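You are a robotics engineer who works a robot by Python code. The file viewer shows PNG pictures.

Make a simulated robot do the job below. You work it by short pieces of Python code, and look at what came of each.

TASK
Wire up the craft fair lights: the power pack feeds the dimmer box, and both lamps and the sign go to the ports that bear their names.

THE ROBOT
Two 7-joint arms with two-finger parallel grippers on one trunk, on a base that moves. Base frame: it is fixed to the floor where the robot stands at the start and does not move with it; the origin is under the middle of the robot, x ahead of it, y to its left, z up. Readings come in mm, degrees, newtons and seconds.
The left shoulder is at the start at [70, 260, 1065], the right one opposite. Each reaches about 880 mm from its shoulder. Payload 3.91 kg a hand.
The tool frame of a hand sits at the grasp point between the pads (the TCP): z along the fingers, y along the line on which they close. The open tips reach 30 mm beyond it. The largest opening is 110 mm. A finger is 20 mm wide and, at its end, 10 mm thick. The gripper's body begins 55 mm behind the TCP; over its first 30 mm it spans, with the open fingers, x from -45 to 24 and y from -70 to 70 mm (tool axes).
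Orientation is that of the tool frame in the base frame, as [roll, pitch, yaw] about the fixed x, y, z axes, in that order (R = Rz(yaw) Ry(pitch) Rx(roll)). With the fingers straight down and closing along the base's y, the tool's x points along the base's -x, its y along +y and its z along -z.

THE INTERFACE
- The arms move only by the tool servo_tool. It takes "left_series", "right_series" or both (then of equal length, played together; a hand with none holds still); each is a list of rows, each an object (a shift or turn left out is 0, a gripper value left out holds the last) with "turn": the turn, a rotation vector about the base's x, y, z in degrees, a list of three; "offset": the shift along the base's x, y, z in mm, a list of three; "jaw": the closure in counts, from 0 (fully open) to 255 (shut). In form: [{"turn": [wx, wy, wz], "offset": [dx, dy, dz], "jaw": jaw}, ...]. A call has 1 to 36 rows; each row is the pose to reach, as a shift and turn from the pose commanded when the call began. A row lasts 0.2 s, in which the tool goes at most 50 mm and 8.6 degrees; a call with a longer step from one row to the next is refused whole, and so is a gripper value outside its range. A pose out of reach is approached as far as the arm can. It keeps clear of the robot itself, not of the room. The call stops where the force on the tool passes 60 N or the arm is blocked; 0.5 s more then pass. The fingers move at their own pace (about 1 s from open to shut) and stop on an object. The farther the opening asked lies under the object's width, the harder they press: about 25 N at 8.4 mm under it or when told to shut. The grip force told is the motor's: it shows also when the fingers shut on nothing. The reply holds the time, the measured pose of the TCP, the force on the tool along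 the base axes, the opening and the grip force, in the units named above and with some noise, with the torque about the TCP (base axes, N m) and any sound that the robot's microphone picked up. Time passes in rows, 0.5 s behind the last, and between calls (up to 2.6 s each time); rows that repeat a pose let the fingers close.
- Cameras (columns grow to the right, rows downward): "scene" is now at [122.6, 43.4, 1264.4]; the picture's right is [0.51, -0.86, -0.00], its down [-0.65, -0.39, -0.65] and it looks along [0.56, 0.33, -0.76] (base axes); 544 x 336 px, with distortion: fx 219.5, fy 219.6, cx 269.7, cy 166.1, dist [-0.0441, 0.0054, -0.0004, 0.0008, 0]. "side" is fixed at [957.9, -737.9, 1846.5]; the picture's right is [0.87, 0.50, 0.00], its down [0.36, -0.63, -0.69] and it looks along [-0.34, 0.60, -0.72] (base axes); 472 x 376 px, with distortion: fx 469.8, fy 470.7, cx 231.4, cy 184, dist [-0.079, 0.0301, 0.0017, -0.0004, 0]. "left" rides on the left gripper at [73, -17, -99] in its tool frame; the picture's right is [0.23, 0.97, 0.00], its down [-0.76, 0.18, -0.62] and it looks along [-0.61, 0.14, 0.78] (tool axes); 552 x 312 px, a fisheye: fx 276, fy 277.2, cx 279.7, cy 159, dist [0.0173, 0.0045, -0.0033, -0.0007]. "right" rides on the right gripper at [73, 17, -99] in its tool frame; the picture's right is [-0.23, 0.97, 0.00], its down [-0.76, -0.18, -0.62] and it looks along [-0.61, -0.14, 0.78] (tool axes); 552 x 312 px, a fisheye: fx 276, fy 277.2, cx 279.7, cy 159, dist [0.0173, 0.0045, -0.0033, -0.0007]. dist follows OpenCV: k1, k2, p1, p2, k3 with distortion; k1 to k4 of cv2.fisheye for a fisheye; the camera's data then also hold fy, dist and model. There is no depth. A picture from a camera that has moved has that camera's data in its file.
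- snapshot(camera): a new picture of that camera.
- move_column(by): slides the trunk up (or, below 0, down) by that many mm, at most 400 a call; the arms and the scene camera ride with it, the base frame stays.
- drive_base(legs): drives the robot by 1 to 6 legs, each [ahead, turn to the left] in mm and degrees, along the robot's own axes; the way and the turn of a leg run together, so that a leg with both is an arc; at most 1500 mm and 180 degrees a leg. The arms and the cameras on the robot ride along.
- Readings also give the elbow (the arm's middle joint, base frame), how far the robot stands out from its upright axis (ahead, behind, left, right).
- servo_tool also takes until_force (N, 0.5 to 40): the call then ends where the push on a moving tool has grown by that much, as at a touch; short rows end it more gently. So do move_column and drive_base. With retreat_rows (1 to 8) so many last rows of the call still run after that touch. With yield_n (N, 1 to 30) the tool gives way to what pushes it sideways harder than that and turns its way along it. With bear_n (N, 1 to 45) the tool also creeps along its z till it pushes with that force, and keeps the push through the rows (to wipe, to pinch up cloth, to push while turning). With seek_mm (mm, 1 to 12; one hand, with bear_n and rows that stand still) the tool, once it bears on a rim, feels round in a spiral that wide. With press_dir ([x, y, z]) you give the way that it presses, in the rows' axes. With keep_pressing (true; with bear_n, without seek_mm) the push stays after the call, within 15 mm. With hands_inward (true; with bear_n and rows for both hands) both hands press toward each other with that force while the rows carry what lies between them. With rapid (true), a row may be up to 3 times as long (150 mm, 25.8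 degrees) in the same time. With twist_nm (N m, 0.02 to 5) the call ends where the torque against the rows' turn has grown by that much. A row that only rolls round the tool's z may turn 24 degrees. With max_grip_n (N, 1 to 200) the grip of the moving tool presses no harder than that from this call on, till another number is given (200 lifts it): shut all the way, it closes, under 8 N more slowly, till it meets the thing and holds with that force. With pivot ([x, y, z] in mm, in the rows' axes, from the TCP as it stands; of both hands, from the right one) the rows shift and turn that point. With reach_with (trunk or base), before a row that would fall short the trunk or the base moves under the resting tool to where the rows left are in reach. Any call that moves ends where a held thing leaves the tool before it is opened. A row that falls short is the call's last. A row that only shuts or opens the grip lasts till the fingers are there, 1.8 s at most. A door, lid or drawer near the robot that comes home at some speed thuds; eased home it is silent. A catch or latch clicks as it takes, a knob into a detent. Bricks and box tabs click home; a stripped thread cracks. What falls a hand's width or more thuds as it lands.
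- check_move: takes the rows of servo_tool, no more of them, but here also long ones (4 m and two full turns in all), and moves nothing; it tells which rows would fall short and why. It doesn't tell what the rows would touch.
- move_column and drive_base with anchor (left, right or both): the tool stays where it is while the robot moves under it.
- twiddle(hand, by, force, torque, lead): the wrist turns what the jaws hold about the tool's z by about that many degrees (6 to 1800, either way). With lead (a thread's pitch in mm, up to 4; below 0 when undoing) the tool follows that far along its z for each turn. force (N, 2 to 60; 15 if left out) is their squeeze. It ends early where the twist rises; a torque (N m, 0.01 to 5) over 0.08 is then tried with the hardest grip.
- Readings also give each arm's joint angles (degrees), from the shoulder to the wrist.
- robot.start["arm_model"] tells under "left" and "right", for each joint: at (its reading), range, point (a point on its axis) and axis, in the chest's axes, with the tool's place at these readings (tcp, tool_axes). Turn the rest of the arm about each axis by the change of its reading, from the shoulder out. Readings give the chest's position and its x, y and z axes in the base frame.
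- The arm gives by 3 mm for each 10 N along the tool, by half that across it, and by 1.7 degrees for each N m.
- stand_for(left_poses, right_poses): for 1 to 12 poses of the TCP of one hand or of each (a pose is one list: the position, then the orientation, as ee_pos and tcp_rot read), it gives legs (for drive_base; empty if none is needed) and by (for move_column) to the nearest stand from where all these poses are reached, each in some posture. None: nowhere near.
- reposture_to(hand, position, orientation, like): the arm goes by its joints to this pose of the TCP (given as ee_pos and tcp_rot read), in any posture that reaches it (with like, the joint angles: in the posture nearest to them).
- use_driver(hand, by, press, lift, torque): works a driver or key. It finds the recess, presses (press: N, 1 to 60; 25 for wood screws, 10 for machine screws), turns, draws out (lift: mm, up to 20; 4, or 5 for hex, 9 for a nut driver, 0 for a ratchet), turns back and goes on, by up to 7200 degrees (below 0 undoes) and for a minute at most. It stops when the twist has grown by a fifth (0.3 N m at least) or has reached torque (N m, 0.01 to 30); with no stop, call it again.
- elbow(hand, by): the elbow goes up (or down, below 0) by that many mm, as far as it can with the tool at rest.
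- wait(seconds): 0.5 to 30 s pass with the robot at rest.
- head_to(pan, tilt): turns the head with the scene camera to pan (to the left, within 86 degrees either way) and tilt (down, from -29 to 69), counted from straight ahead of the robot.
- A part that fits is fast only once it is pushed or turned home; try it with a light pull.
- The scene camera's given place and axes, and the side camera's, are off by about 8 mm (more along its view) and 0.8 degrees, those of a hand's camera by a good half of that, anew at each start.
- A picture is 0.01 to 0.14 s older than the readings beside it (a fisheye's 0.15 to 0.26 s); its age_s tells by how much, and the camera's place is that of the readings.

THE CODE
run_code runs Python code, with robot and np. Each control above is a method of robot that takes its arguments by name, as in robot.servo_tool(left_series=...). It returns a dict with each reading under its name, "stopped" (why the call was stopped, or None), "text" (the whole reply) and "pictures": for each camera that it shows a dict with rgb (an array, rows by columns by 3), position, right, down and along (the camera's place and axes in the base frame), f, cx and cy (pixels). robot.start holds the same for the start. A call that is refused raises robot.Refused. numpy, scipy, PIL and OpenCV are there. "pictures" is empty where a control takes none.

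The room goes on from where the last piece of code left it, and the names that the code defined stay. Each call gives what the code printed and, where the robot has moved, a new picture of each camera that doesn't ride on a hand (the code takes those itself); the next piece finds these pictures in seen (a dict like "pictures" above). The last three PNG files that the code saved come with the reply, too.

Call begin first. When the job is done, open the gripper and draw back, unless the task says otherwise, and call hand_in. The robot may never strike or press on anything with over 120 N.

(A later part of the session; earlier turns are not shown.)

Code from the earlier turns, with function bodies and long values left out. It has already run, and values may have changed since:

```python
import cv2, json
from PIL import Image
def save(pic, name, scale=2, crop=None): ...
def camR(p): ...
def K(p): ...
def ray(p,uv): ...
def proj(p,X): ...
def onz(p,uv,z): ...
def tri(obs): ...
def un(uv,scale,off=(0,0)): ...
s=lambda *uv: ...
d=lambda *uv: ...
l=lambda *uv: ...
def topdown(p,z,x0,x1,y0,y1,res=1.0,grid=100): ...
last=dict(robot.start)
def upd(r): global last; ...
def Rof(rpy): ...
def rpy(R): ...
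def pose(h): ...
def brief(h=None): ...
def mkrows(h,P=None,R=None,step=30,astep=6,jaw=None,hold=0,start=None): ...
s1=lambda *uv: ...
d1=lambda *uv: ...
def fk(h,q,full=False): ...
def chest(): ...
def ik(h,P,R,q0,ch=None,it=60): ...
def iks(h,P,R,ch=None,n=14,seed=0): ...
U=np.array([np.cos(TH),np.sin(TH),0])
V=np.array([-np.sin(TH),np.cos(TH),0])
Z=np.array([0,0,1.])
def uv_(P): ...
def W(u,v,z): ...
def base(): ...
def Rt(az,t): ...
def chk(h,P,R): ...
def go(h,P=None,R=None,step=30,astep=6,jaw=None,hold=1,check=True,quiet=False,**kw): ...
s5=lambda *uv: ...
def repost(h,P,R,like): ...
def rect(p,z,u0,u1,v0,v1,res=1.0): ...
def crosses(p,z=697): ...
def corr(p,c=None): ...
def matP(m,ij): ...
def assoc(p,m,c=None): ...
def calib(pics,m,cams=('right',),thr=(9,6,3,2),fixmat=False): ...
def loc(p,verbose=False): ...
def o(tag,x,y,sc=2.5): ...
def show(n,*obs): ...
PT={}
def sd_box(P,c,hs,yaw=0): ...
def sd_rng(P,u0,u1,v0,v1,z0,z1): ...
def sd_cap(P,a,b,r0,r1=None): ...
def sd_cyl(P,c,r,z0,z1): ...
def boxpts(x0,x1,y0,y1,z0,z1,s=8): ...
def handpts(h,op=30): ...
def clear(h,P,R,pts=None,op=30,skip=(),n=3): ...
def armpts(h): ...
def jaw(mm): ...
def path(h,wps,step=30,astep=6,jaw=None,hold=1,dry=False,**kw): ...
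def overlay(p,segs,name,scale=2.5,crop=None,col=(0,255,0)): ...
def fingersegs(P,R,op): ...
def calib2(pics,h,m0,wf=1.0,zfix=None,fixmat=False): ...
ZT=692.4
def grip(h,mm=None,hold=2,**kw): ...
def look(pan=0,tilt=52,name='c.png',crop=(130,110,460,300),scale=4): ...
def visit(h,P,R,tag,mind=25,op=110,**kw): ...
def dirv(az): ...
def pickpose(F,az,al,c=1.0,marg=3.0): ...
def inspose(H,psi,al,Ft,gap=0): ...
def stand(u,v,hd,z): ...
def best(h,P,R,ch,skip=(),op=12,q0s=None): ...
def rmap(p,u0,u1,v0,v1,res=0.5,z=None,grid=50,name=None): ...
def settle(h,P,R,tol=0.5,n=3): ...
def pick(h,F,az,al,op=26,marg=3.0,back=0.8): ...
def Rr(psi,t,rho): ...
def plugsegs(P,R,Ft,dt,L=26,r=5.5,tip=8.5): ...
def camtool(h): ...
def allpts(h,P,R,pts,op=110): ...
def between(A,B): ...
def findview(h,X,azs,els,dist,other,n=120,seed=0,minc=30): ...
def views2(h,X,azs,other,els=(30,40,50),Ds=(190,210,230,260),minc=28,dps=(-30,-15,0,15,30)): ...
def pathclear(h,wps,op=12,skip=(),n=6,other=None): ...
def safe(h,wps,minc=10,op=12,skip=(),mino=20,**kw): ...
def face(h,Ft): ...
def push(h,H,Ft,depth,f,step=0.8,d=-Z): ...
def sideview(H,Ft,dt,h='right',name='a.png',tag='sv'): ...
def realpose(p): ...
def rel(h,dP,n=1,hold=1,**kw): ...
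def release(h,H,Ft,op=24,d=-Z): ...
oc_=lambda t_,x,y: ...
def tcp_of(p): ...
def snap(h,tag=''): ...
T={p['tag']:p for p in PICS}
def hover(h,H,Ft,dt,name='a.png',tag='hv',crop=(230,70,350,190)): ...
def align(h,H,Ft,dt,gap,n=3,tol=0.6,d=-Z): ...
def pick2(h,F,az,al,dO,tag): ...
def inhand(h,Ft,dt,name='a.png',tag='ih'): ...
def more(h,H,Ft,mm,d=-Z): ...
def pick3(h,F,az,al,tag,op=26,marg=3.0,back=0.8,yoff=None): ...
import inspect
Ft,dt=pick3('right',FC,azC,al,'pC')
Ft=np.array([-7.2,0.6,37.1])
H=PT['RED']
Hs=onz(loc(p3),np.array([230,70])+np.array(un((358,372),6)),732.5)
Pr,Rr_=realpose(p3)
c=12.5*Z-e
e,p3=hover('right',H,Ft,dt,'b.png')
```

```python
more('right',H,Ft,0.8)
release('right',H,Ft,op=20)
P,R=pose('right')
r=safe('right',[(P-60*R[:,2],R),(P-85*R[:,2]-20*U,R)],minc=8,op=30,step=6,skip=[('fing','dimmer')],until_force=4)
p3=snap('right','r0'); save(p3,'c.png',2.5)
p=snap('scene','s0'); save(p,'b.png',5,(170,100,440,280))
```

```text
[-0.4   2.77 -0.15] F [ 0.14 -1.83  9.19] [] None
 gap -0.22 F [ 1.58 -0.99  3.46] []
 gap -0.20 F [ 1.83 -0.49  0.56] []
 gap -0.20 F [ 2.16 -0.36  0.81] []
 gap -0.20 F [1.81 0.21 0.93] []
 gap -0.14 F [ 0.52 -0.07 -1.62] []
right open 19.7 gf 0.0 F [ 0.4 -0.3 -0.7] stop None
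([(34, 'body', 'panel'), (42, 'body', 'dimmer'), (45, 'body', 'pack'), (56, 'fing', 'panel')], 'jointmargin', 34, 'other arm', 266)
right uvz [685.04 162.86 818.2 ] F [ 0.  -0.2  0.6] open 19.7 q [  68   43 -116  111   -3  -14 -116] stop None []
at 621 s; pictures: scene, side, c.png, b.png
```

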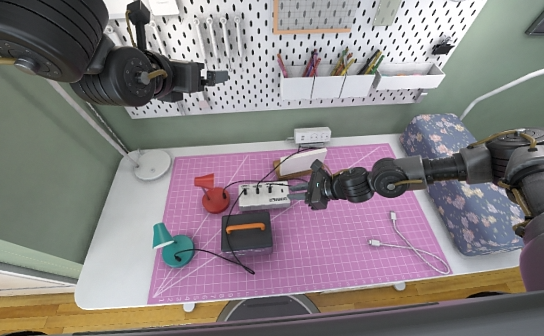

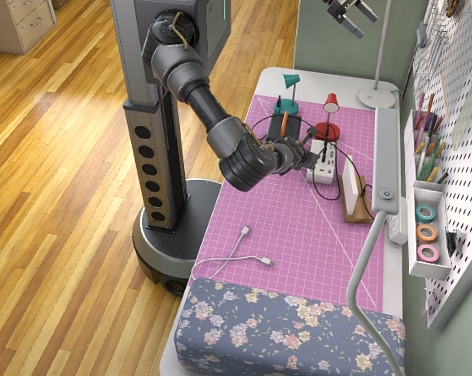

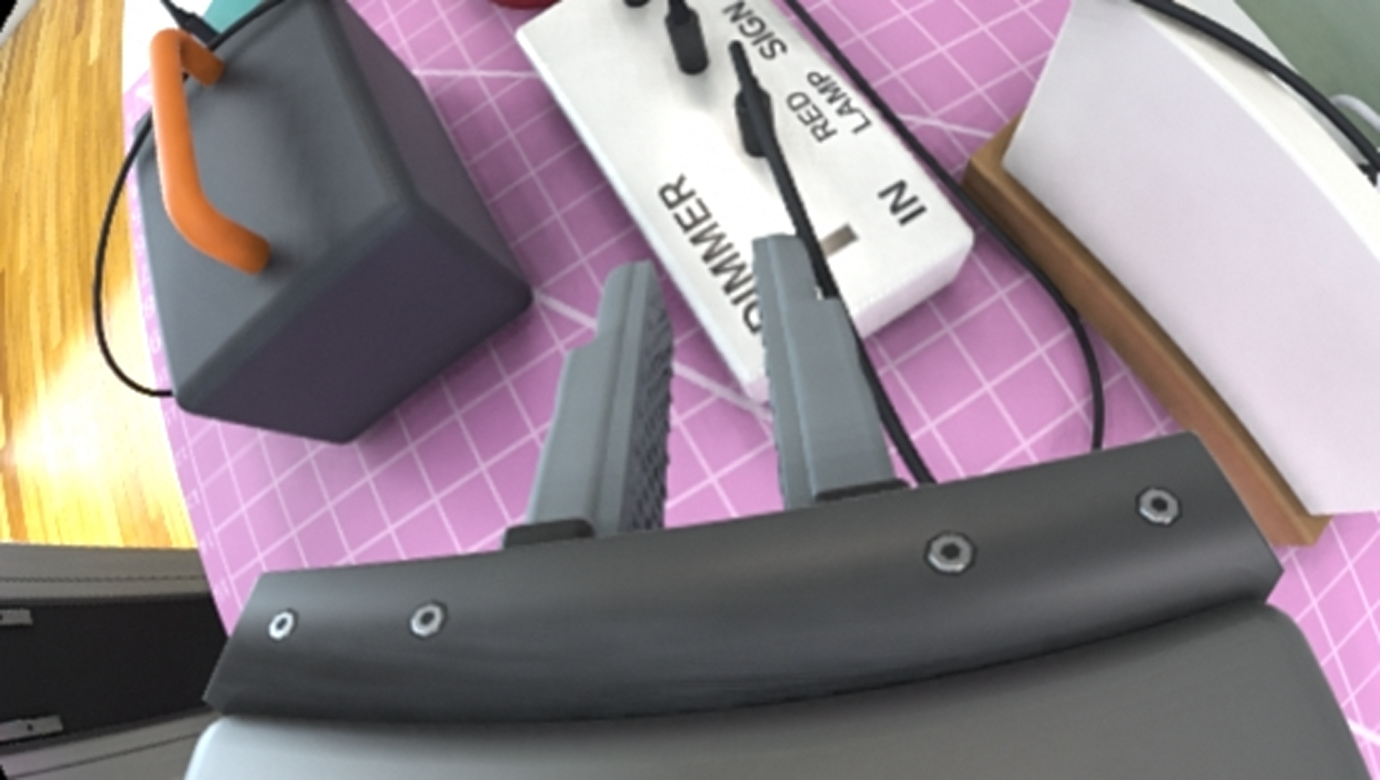

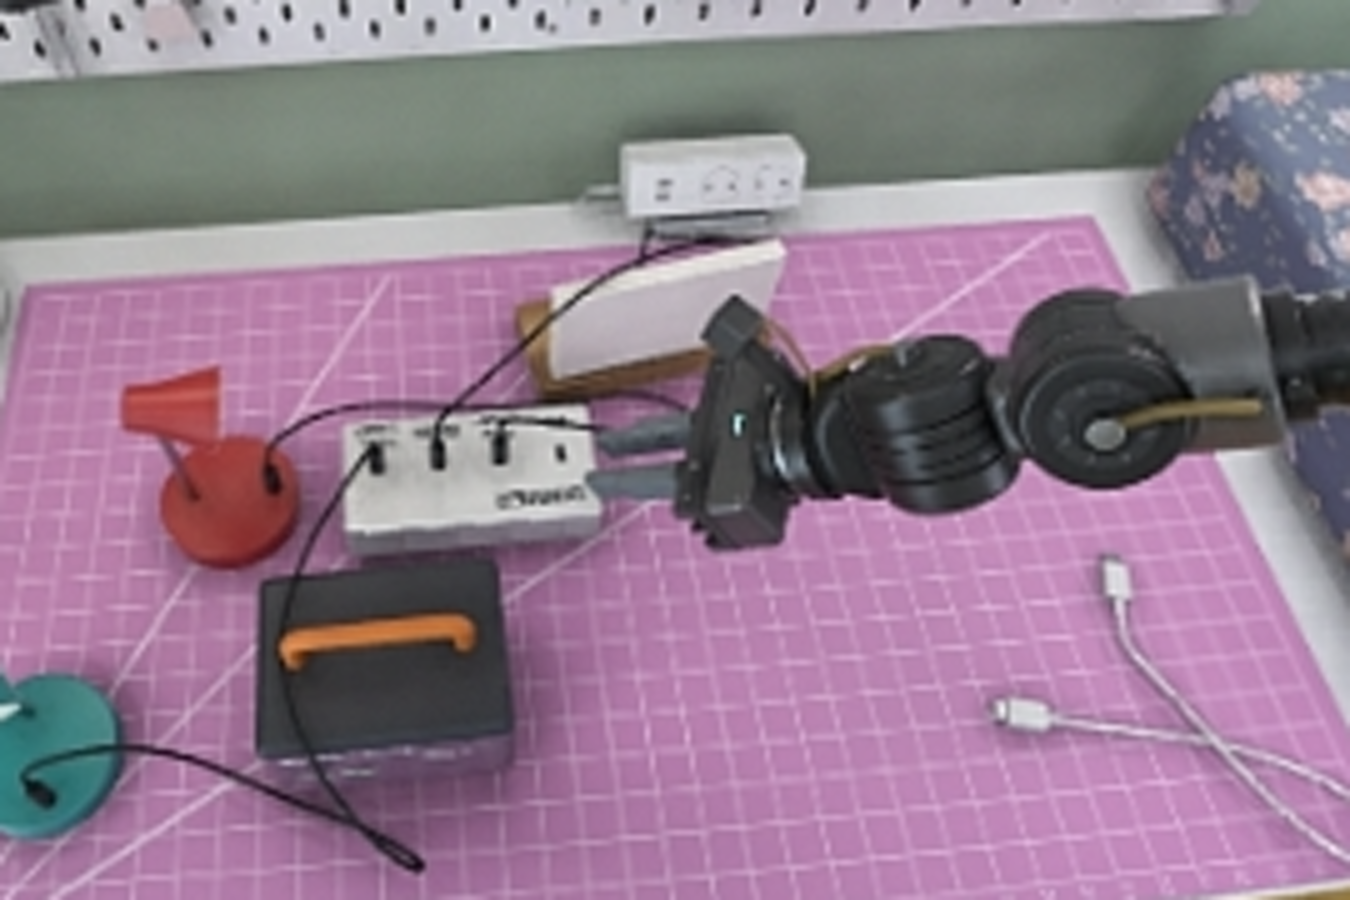

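```python
r=safe('right',[(W(650,130,880),Rr(60,50,-180)),(W(690,120,900),Rr(30,40,-180))],minc=15,op=30,step=15,jaw=jaw(60))
p3=snap('right','m1'); save(p3,'c.png',2.5)
r=safe('right',[(W(560,-120,880),Rr(20,30,-180))],minc=15,op=110,step=25,jaw=0)
p4=snap('right','m2'); save(p4,'a.png',2.5)
p=snap('scene','s0'); save(p,'b.png',5,(170,120,440,300))
p2=snap('side','sd')
```

```text
([(68, 'fing', 'pack'), (70, 'fing', 'dimmer'), (97, 'fing', 'panel'), (108, 'fing', 'handle')], 'jointmargin', 13, 'other arm', 242)
right uvz [690.22 119.08 899.4 ] F [-0.2 -0.3 -0.2] open 59.4 q [  86   39 -121  131  -30  -53  -56] stop None []
([(129, 'fing', 'panel'), (133, 'fing', 'pack'), (141, 'body', 'cushion'), (144, 'fing', 'handle')], 'jointmargin', 4, 'other arm', 281)
right uvz [ 558.25 -121.82  877.4 ] F [-0.3  0.  -0.3] open 109.9 q [  77   90 -121  138  -22  -36  -91] stop None []
at 627 s; pictures: scene, side, c.png, a.png, b.png
```

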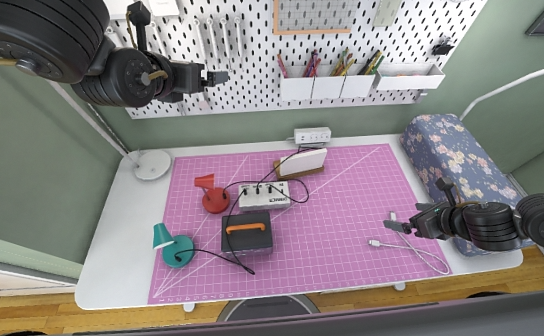

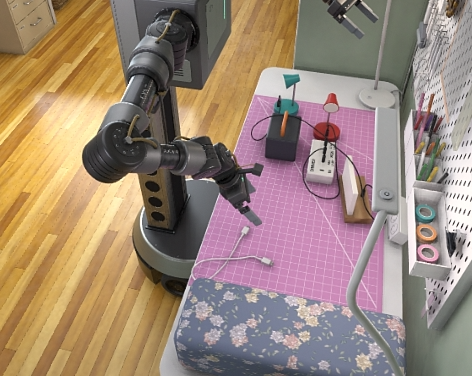

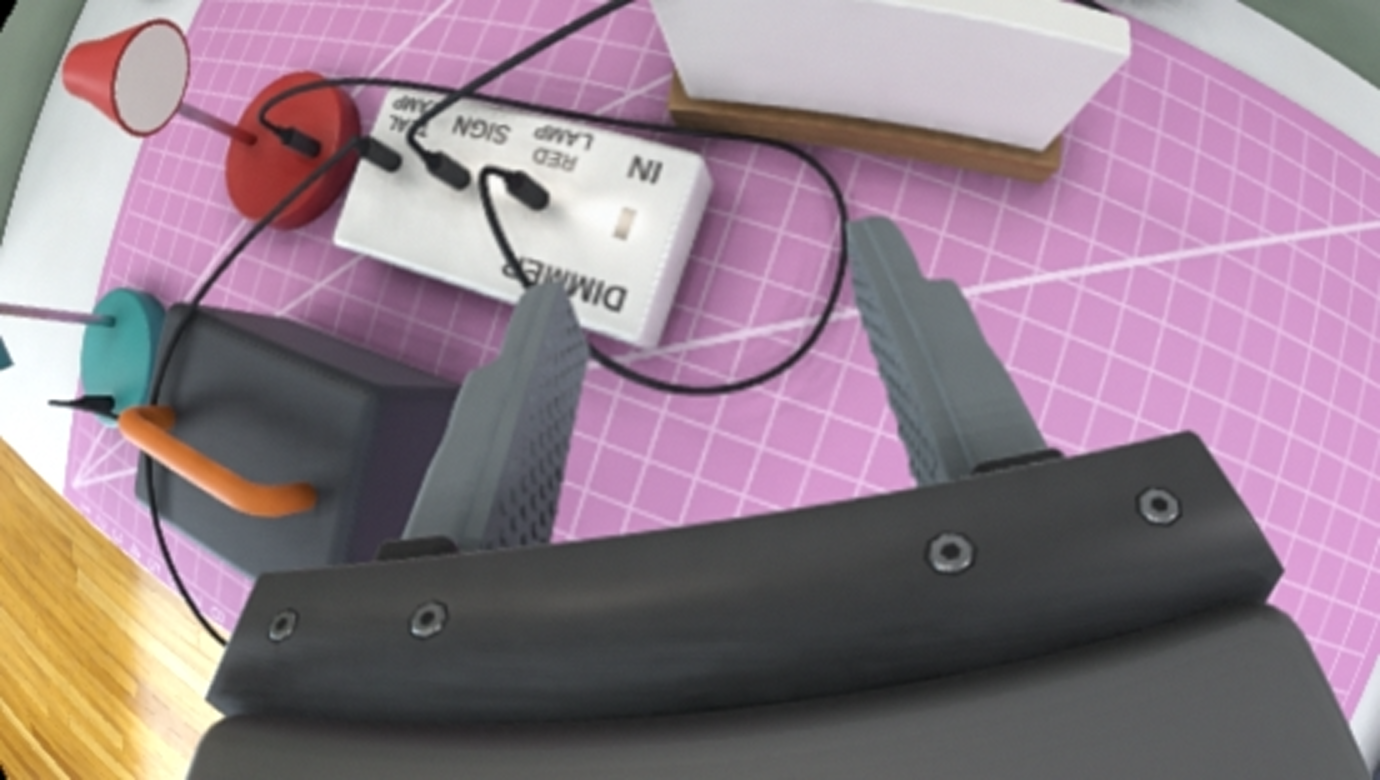

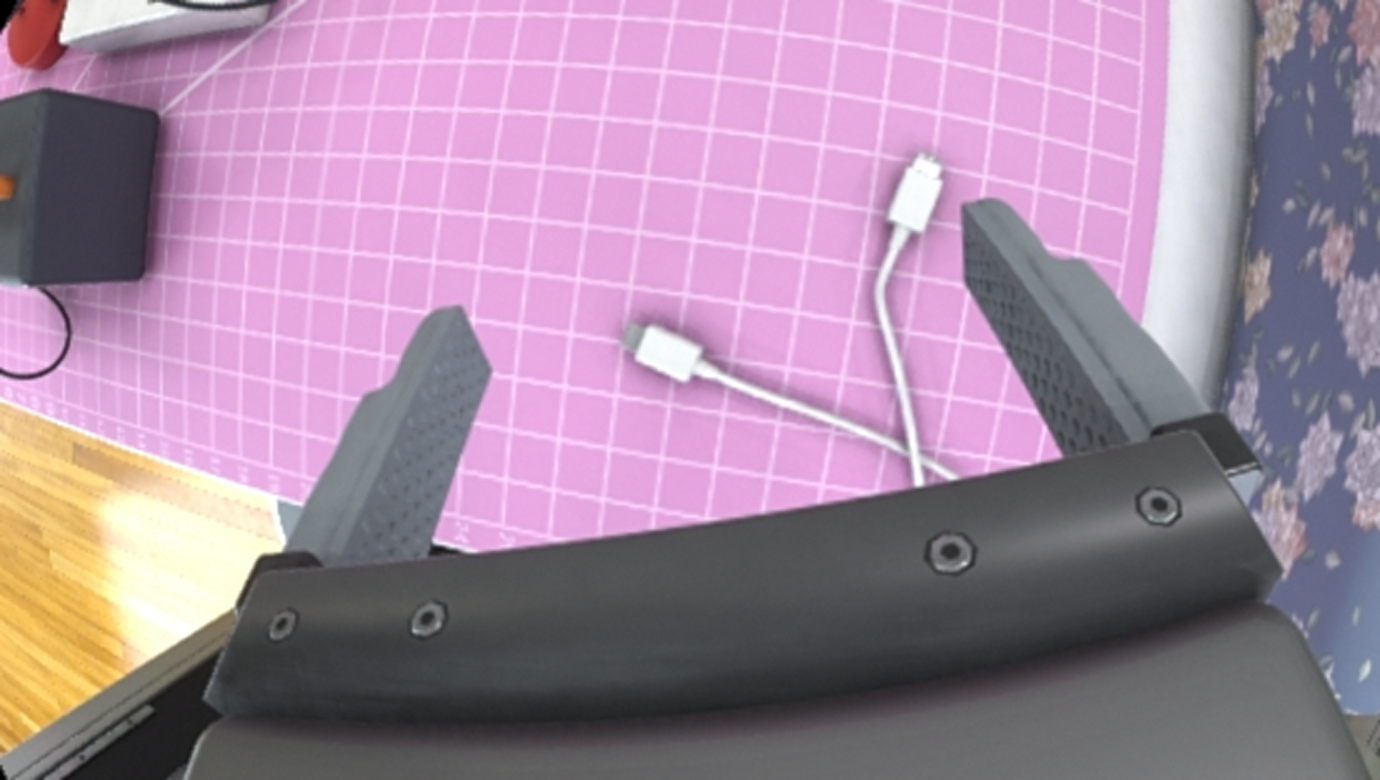

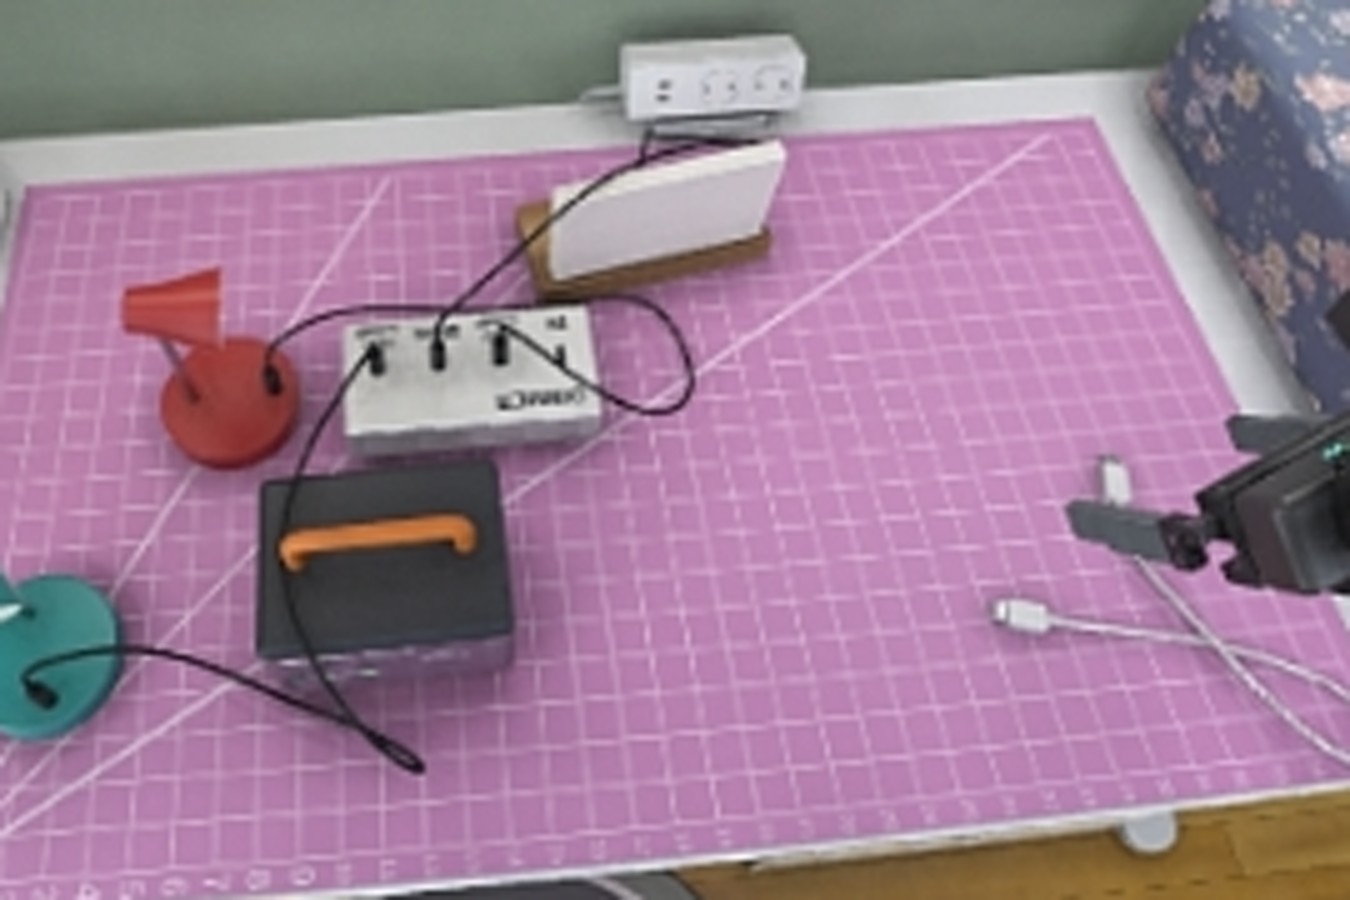

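```python
r=safe('right',[(W(610,-185,790),Rr(0,20,-180))],minc=15,op=110,step=25,jaw=jaw(70))
p4=snap('right','w2'); save(p4,'c.png',2.5); rmap(loc(p4),580,680,-240,-140,0.1,ZT+11,grid=20,name='a.png')
r=safe('right',[(W(560,-130,820),Rr(30,20,-180)),(W(530,-90,790),Rr(70,20,-180))],minc=15,op=110,step=25)
p5=snap('right','w1'); rmap(loc(p5),470,570,-130,-30,0.1,ZT+11,grid=20,name='b.png')
```

```text
([(66, 'fing', 'table'), (86, 'fing', 'cushion'), (87, 'body', 'cushion')], 'jointmargin', 10, 'other arm', 410)
right uvz [ 609.88 -183.35  791.9 ] F [-1.  -0.6  0.3] open 70.1 q [  74   76 -120  116  -29  -32  -66] stop None []
([(66, 'fing', 'table'), (92, 'body', 'cushion'), (94, 'fing', 'cushion'), (134, 'body', 'table')], 'jointmargin', 17, 'other arm', 410)
right uvz [529.93 -88.85 789.2 ] F [0.3 0.2 0.5] open 70.1 q [  69   75 -120  124  -30  -19 -129] stop None []
at 632 s; pictures: scene, side, c.png, a.png, b.png
```

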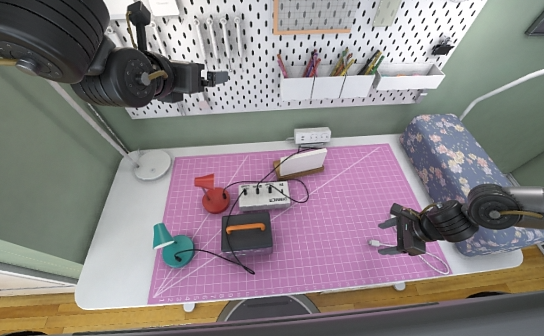

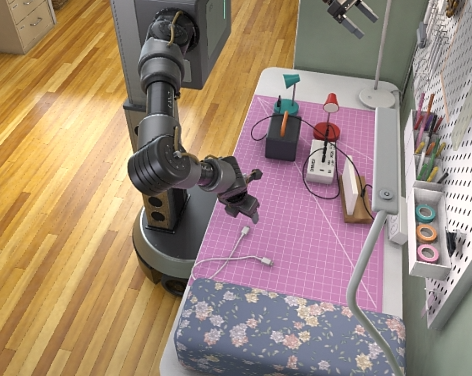

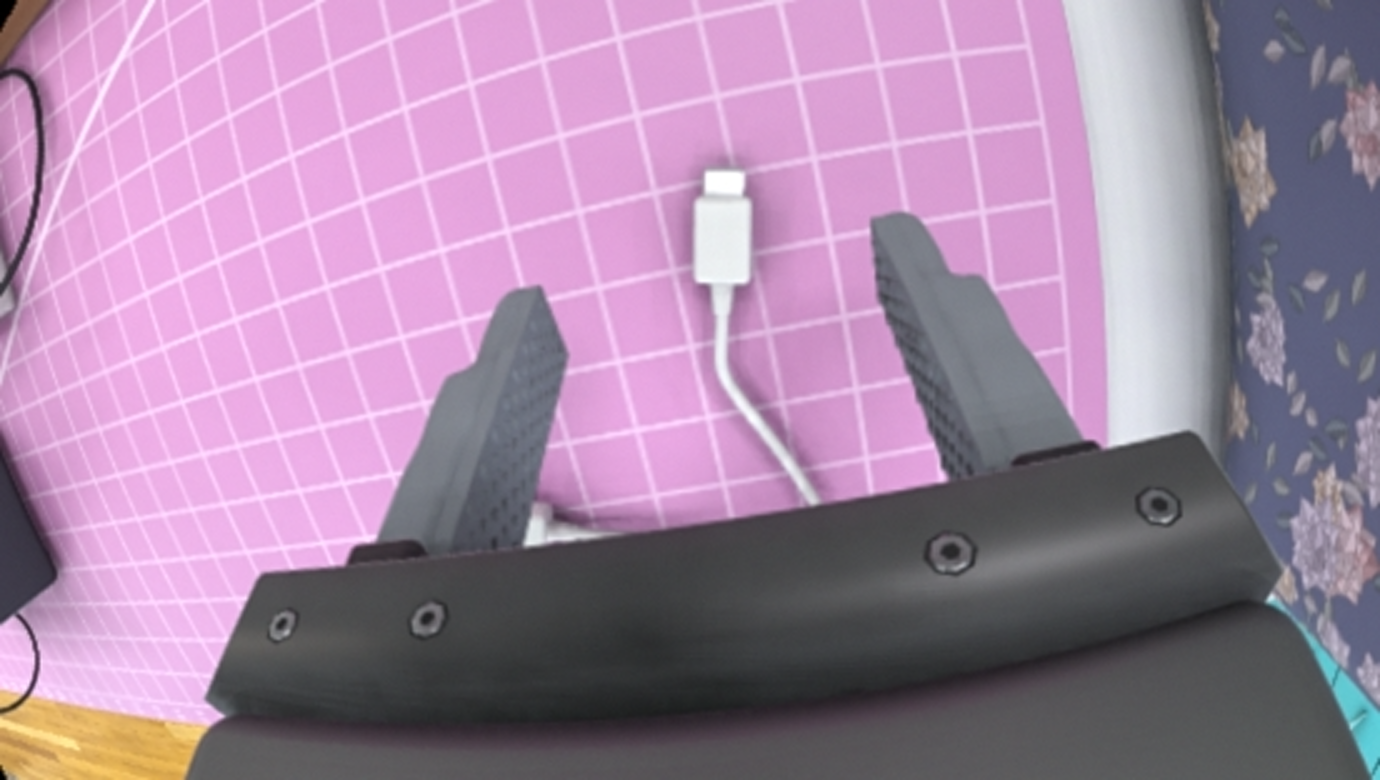

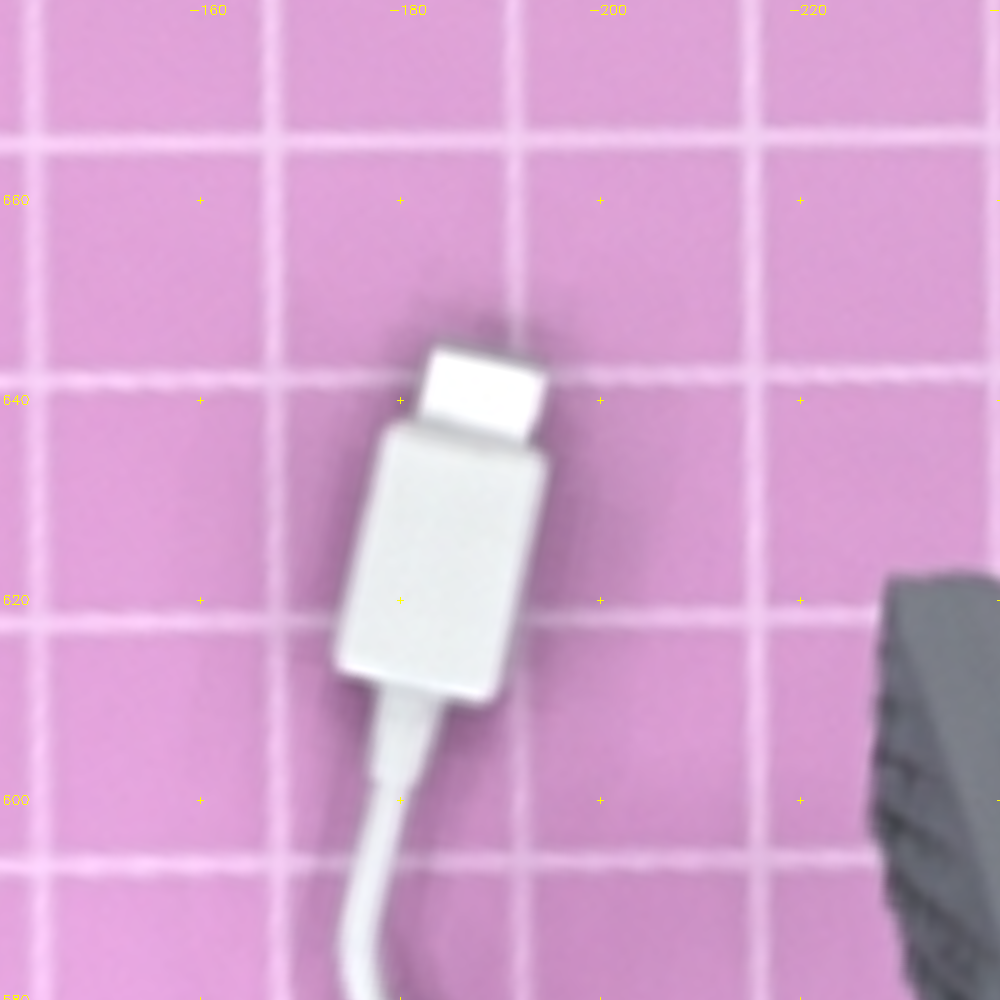

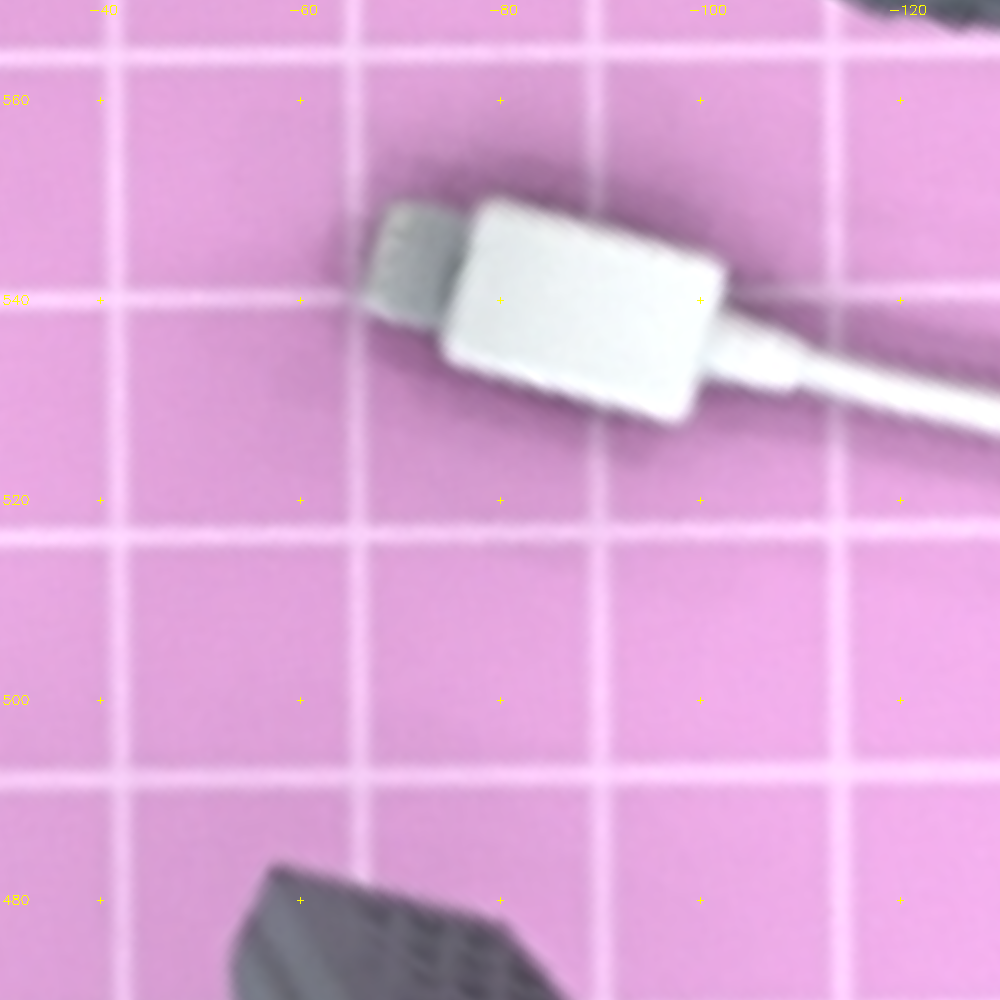

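```python
W2F=W(636.25,-186.8,ZT+5.75); W2az=-12.4; W1F=W(542.45,-76.0,ZT+5.75); W1az=74.3
c,C=chest(); print(uv_(c),last['stands out'],last['robot x, y, heading'],last['trunk travel left (down, up)'])
def pickposeT(F,az,t,c=1.0,marg=3.0):
    R=Rr(az,t,-180); d=dirv(az); ac=20*np.cos(np.radians(t))+marg
    corner=np.array(F,float)-ac*d; corner[2]=ZT+c
    P=corner-R@np.array([-10,0,30.]); return P,R,R.T@(F-P),R.T@d
for t in [20,30,40,50]:
    P,R_,Ft_,dt_=pickposeT(W2F,W2az,t)
    Ro=Rr(1,t,-180); Po=PT['OUT']-Ro@Ft_
    print('t',t,Ft_)
    for (u,v) in [(uv_(c)[0],279),(uv_(c)[0]-100,279),(uv_(c)[0]-200,279)]:
        for z in [1150,1250]:
            ch=stand(u,v,0,z)
            print('  ',round(u),v,z,'pick',(best('right',P,R_,ch,skip=[('fing','table')],q0s=(-90,)) or [None])[0],'OUT',best('right',Po,Ro,ch,skip=[('fing','pack')],q0s=(-90,)),'pre',(best('right',Po-50*U,Ro,ch,skip=[('fing','pack')],q0s=(-90,)) or [None])[0])
```

```text
[ 228.05  279.   1240.6 ] [603.0, 284.0, 479.0, 695.0] [142.8, 328.7, 15.9] [-749.0, 191.0]
t 20 [12.1  -0.   32.99]
   228 279 1150 pick 24 OUT None pre None
   228 279 1250 pick 39 OUT (0, [68, -23, -130, 108, -83, -43, 50], [(31, 'body', 'pack'), (37, 'fing', 'table')]) pre None
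   128 279 1150 pick 31 OUT (8, [89, -15, -121, 113, -74, -28, 38], [(31, 'body', 'pack'), (37, 'fing', 'table')]) pre 1
   128 279 1250 pick 46 OUT (9, [69, -9, -118, 97, -75, -43, 20], [(31, 'body', 'pack'), (37, 'fing', 'table')]) pre 5
   28 279 1150 pick 30 OUT (13, [86, -6, -114, 96, -71, -26, 11], [(31, 'body', 'pack'), (37, 'fing', 'table')]) pre 12
   28 279 1250 pick 42 OUT (12, [62, -1, -99, 80, -72, -45, -14], [(31, 'body', 'pack'), (37, 'fing', 'table')]) pre 11
t 30 [ 9.97 -0.   36.05]
   228 279 1150 pick 21 OUT None pre None
   228 279 1250 pick 36 OUT (10, [18, 8, -80, 111, -44, -105, -59], [(37, 'fing', 'table'), (41, 'body', 'pack')]) pre 5
   128 279 1150 pick 35 OUT None pre None
   128 279 1250 pick 50 OUT (20, [23, 7, -68, 102, -47, -95, -66], [(37, 'fing', 'table'), (41, 'body', 'pack')]) pre 15
   28 279 1150 pick 41 OUT (10, [86, -9, -118, 100, -74, -37, 21], [(37, 'fing', 'table'), (41, 'body', 'pack')]) pre 7
   28 279 1250 pick 56 OUT (17, [42, 3, -73, 85, -67, -77, -41], [(37, 'fing', 'table'), (41, 'body', 'pack')]) pre 26
t 40 [ 7.09  0.   38.14]
   228 279 1150 pick 20 OUT None pre None
   228 279 1250 pick 37 OUT (7, [31, 6, -102, 110, -34, -108, -46], [(37, 'fing', 'table'), (50, 'body', 'pack')]) pre 1
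   128 279 1150 pick 32 OUT (4, [22, 5, -66, 118, -43, -111, -75], [(37, 'fing', 'table'), (46, 'elbow', 'table')]) pre None
   128 279 1250 pick 48 OUT (19, [37, 8, -94, 103, -36, -96, -52], [(37, 'fing', 'table'), (50, 'body', 'pack')]) pre 13
   28 279 1150 pick 49 OUT (16, [30, 4, -58, 106, -45, -99, -78], [(37, 'fing', 'table'), (50, 'body', 'pack')]) pre 10
   28 279 1250 pick 63 OUT (30, [45, 7, -90, 91, -38, -81, -53], [(37, 'fing', 'table'), (50, 'body', 'pack')]) pre 26
t 50 [ 3.83 -0.   39.09]
   228 279 1150 pick 22 OUT None pre None
   228 279 1250 pick 37 OUT (1, [38, 0, -118, 106, -29, -114, -36], [(37, 'fing', 'table'), (59, 'body', 'pack')]) pre None
   128 279 1150 pick 32 OUT (3, [38, 7, -90, 117, -34, -112, -59], [(37, 'fing', 'table'), (59, 'body', 'pack')]) pre None
   128 279 1250 pick 50 OUT (16, [49, 3, -118, 102, -16, -99, -47], [(37, 'fing', 'table'), (59, 'body', 'pack')]) pre 8
   28 279 1150 pick 47 OUT (17, [44, 9, -82, 106, -39, -98, -60], [(37, 'fing', 'table'), (59, 'body', 'pack')]) pre 10
   28 279 1250 pick 61 OUT (29, [53, 6, -115, 92, 3, -85, -69], [(37, 'fing', 'table'), (59, 'body', 'pack')]) pre 23
at 632 s; pictures: none, as the robot has not moved
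```

```python
r=safe('right',[(W(560,-40,860),Rr(40,30,-180)),(W(640,40,930),Rr(10,40,-180))],minc=15,op=110,step=25,jaw=jaw(40))
p=snap('scene','s1'); rmap(loc(p),380,700,-340,20,0.4,ZT+2,name='a.png')
p2=snap('side','sd'); save(p2,'b.png',3)
r=upd(robot.drive_base(legs=[[-190,0]])); print(r['stopped'],uv_(chest()[0]),r['robot x, y, heading'],uv_(pose('right')[0]),uv_(pose('left')[0]))
```

```text
([(76, 'fing', 'table'), (95, 'elbow', 'bar'), (115, 'upper', 'bar'), (122, 'fore', 'bar')], 'jointmargin', -1, 'other arm', 277)
Traceback (most recent call last):
  File "code135", line 1, in <module>
    r=safe('right',[(W(560,-40,860),Rr(40,30,-180)),(W(640,40,930),Rr(10,40,-180))],minc=15,op=110,step=25,jaw=jaw(40))
  File "code46", line 20, in safe
    return path(h,wps,**kw)
  File "code24", line 24, in path
    if 'would fall short' in t: raise Exception(t)
                                ^^^^^^^^^^^^^^^^^^
Exception: right hand would fall short: row 11, 12, 13 (row 11: joint 3, 4 at its end (1 is at the shoulder); short by 23.0 mm and 5.0 degrees; the last pose is in reach with the trunk moved by 50.0 mm; with reach_with the robot looks for a place from which the rows are in reach)
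at 632 s; pictures: scene, side
```

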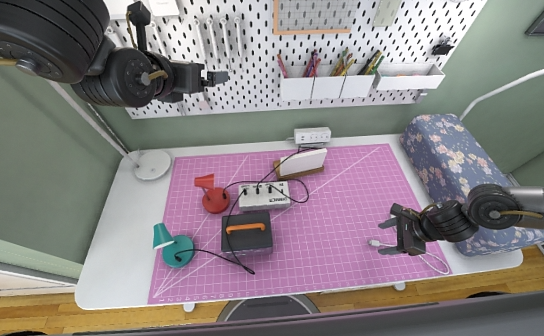

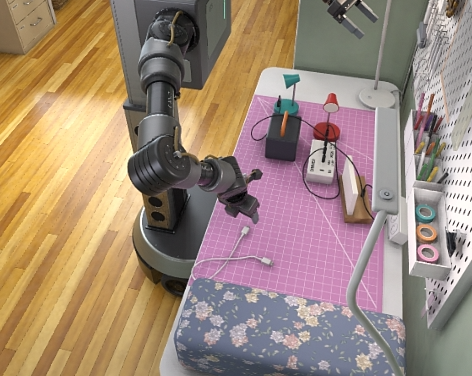

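```python
r=safe('right',[(W(620,-70,840),Rr(50,30,-180)),(W(760,-80,870),Rr(15,40,-180))],minc=15,op=110,step=25,jaw=jaw(40))
p=snap('scene','s1'); rmap(loc(p),380,700,-340,20,0.4,ZT+2,name='a.png')
r=upd(robot.drive_base(legs=[[-190,0]])); print(r['stopped'],uv_(chest()[0]),r['robot x, y, heading'],uv_(pose('right')[0]),uv_(pose('left')[0]))
```

```text
([(73, 'fing', 'table'), (89, 'fing', 'panel'), (139, 'body', 'table'), (150, 'fing', 'signbase')], 'jointmargin', 20, 'other arm', 410)
right uvz [761.02 -80.29 871.9 ] F [0.2 0.5 0.8] open 39.9 q [  76   65 -109  114  -21  -32  -78] stop None []
None [  42.22  278.34 1240.8 ] [-40.5, 277.5, 15.7] [572.86 -80.73 870.3 ] [ 594.21  400.78 1178.9 ]
at 636 s; pictures: scene, side, a.png
```

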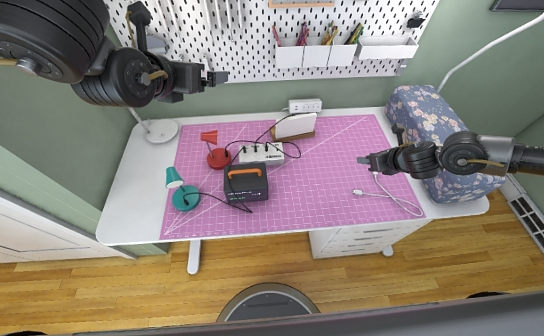

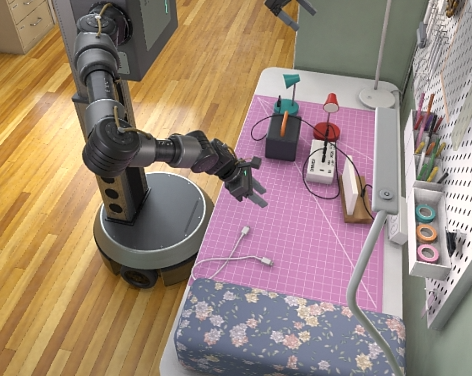

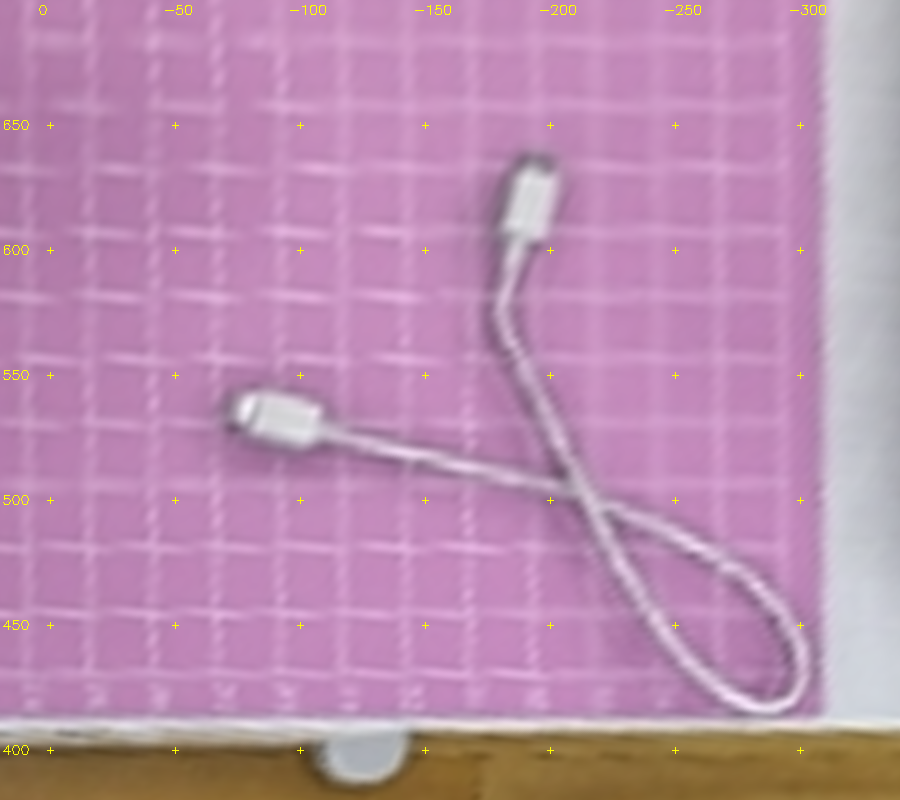

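```python
wps=[(W(500,80,830),Rr(20,55,-180)),(W(470,215,780),Rr(22,72,-180))]
r=safe('right',wps,minc=20,op=12,step=20,jaw=jaw(12))
p4=snap('right','o1'); save(p4,'c.png',2.5)
q4=loc(p4); x=proj(q4,PT['OUT']); print(x,len(p4['X']))
x=np.ravel(x); cr=(int(x[0])-45,int(x[1])-35,int(x[0])+45,int(x[1])+35)
def slot(H,a,b,w=13,h=5.5): return np.array([H+sa*w/2*a+sb*h/2*b for sa,sb in[(1,1),(1,-1),(-1,-1),(-1,1),(1,1)]])
Image.fromarray(np.hstack([overlay(q4,[],None,8,cr),overlay(q4,[slot(PT['OUT'],V,Z)],None,8,cr)])).save('a.png')
p=snap('scene','s0'); save(p,'b.png',7,(170,130,330,240))
```

```text
([(37, 'fing', 'pack'), (62, 'body', 'table'), (69, 'fing', 'table'), (172, 'wrist', 'table')], 'jointmargin', 11, 'other arm', 313)
right uvz [468.01 214.74 781.6 ] F [-0.1 -0.2 -0.9] open 11.0 q [  28   24 -107  102   71  -33 -156] stop None []
[227.41 106.18] 129
at 640 s; pictures: scene, side, c.png, a.png, b.png
```

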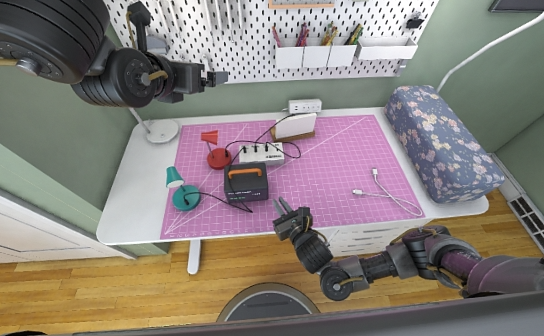

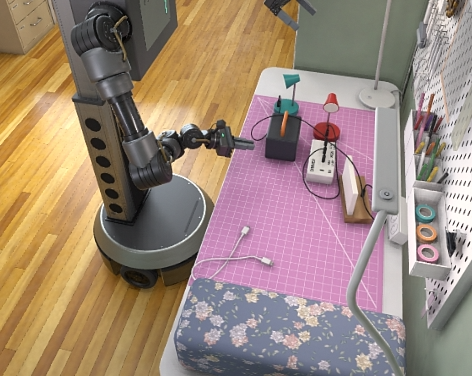

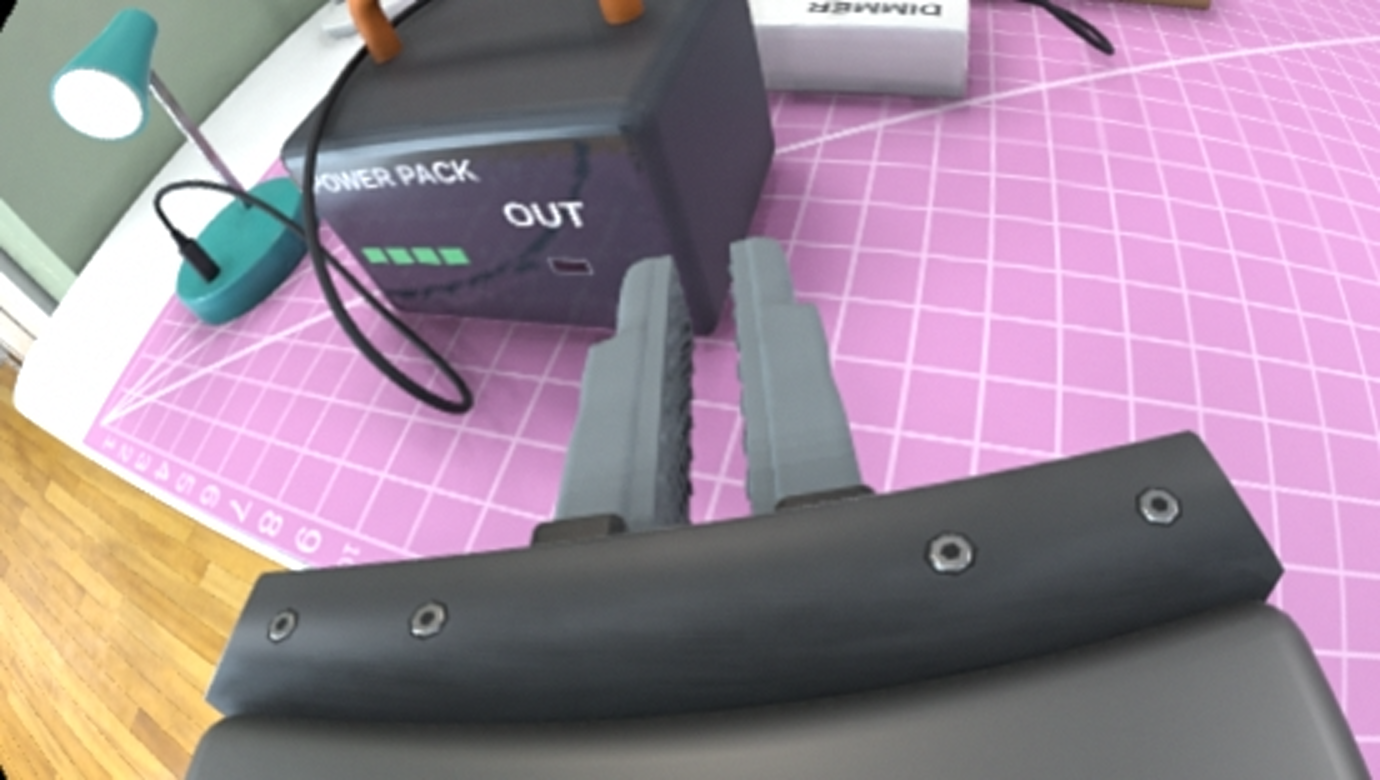

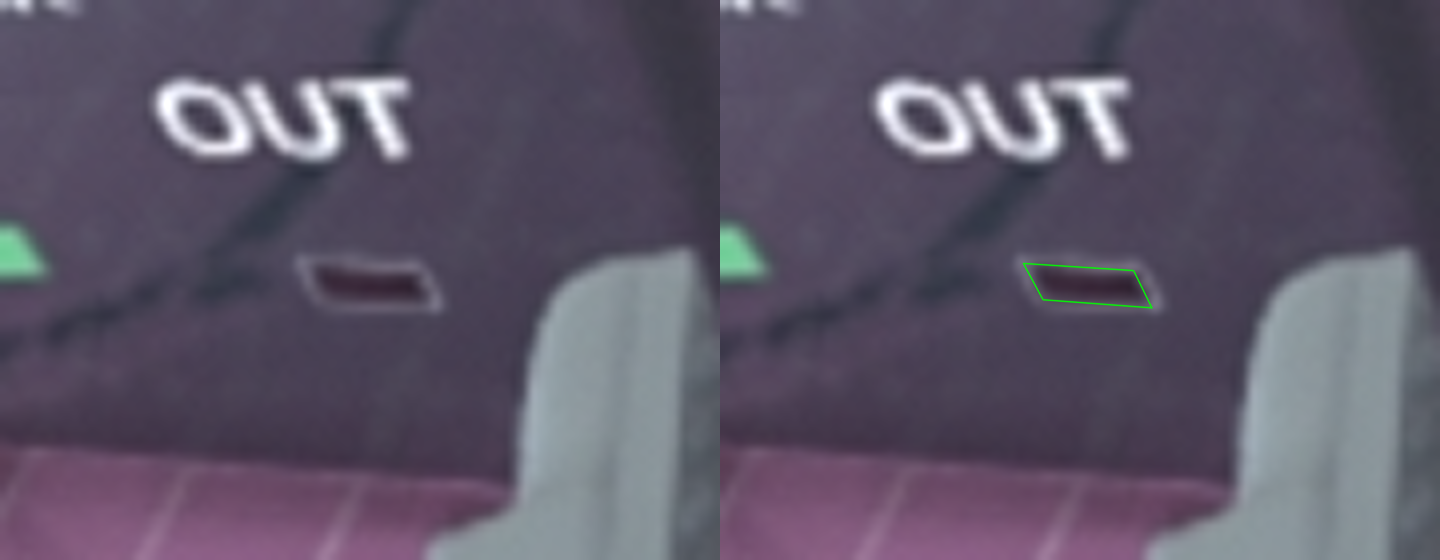

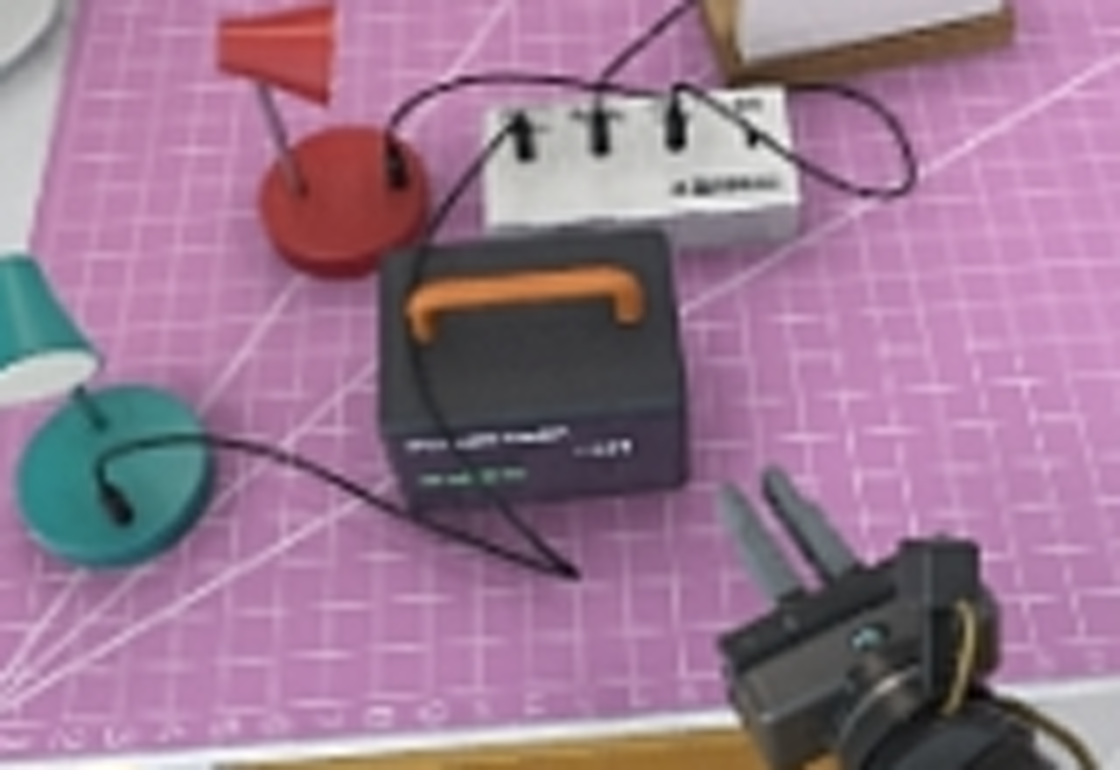

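```python
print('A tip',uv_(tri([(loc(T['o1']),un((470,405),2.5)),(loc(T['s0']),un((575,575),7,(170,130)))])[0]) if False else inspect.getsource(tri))
r=safe('right',[(W(478,245,800),Rr(12,55,-180))],minc=20,op=12,step=20)
p5=snap('right','o2'); save(p5,'c.png',2.5)
def facemap(q,u0,v0,v1,z0,z1,res=0.15):
    vs=np.arange(v1,v0,-res); zs=np.arange(z1,z0,-res)
    Pw=(u0*U)[None,None,:]+vs[None,:,None]*V+zs[:,None,None]*Z+W(0,0,0)
    x=proj(q,Pw.reshape(-1,3)).reshape(len(zs),len(vs),2).astype(np.float32)
    im=cv2.remap(np.ascontiguousarray(q['rgb']),x[...,0],x[...,1],cv2.INTER_CUBIC)
    for v in np.arange(np.ceil(v0/20)*20,v1,20):
        cv2.putText(im,str(int(v)),(int((v1-v)/res)-12,12),0,0.45,(255,255,0),1)
        for z in np.arange(np.ceil(z0/20)*20,z1,20): cv2.drawMarker(im,(int(round((v1-v)/res)),int(round((z1-z)/res))),(255,255,0),cv2.MARKER_CROSS,7,1)
    return im
Image.fromarray(np.vstack([facemap(loc(T[k]),529.6,250,410,715,790) for k in('o1','o2')])).save('a.png')
```

```text
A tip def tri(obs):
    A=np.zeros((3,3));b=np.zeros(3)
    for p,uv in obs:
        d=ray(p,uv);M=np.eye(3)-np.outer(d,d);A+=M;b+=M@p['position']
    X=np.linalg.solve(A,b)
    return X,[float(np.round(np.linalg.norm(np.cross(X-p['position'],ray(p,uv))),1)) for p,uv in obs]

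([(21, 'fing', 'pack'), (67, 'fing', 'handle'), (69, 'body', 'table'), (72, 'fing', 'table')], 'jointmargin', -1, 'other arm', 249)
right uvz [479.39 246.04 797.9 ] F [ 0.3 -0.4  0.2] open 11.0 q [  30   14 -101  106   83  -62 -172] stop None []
at 642 s; pictures: scene, side, c.png, a.png
```

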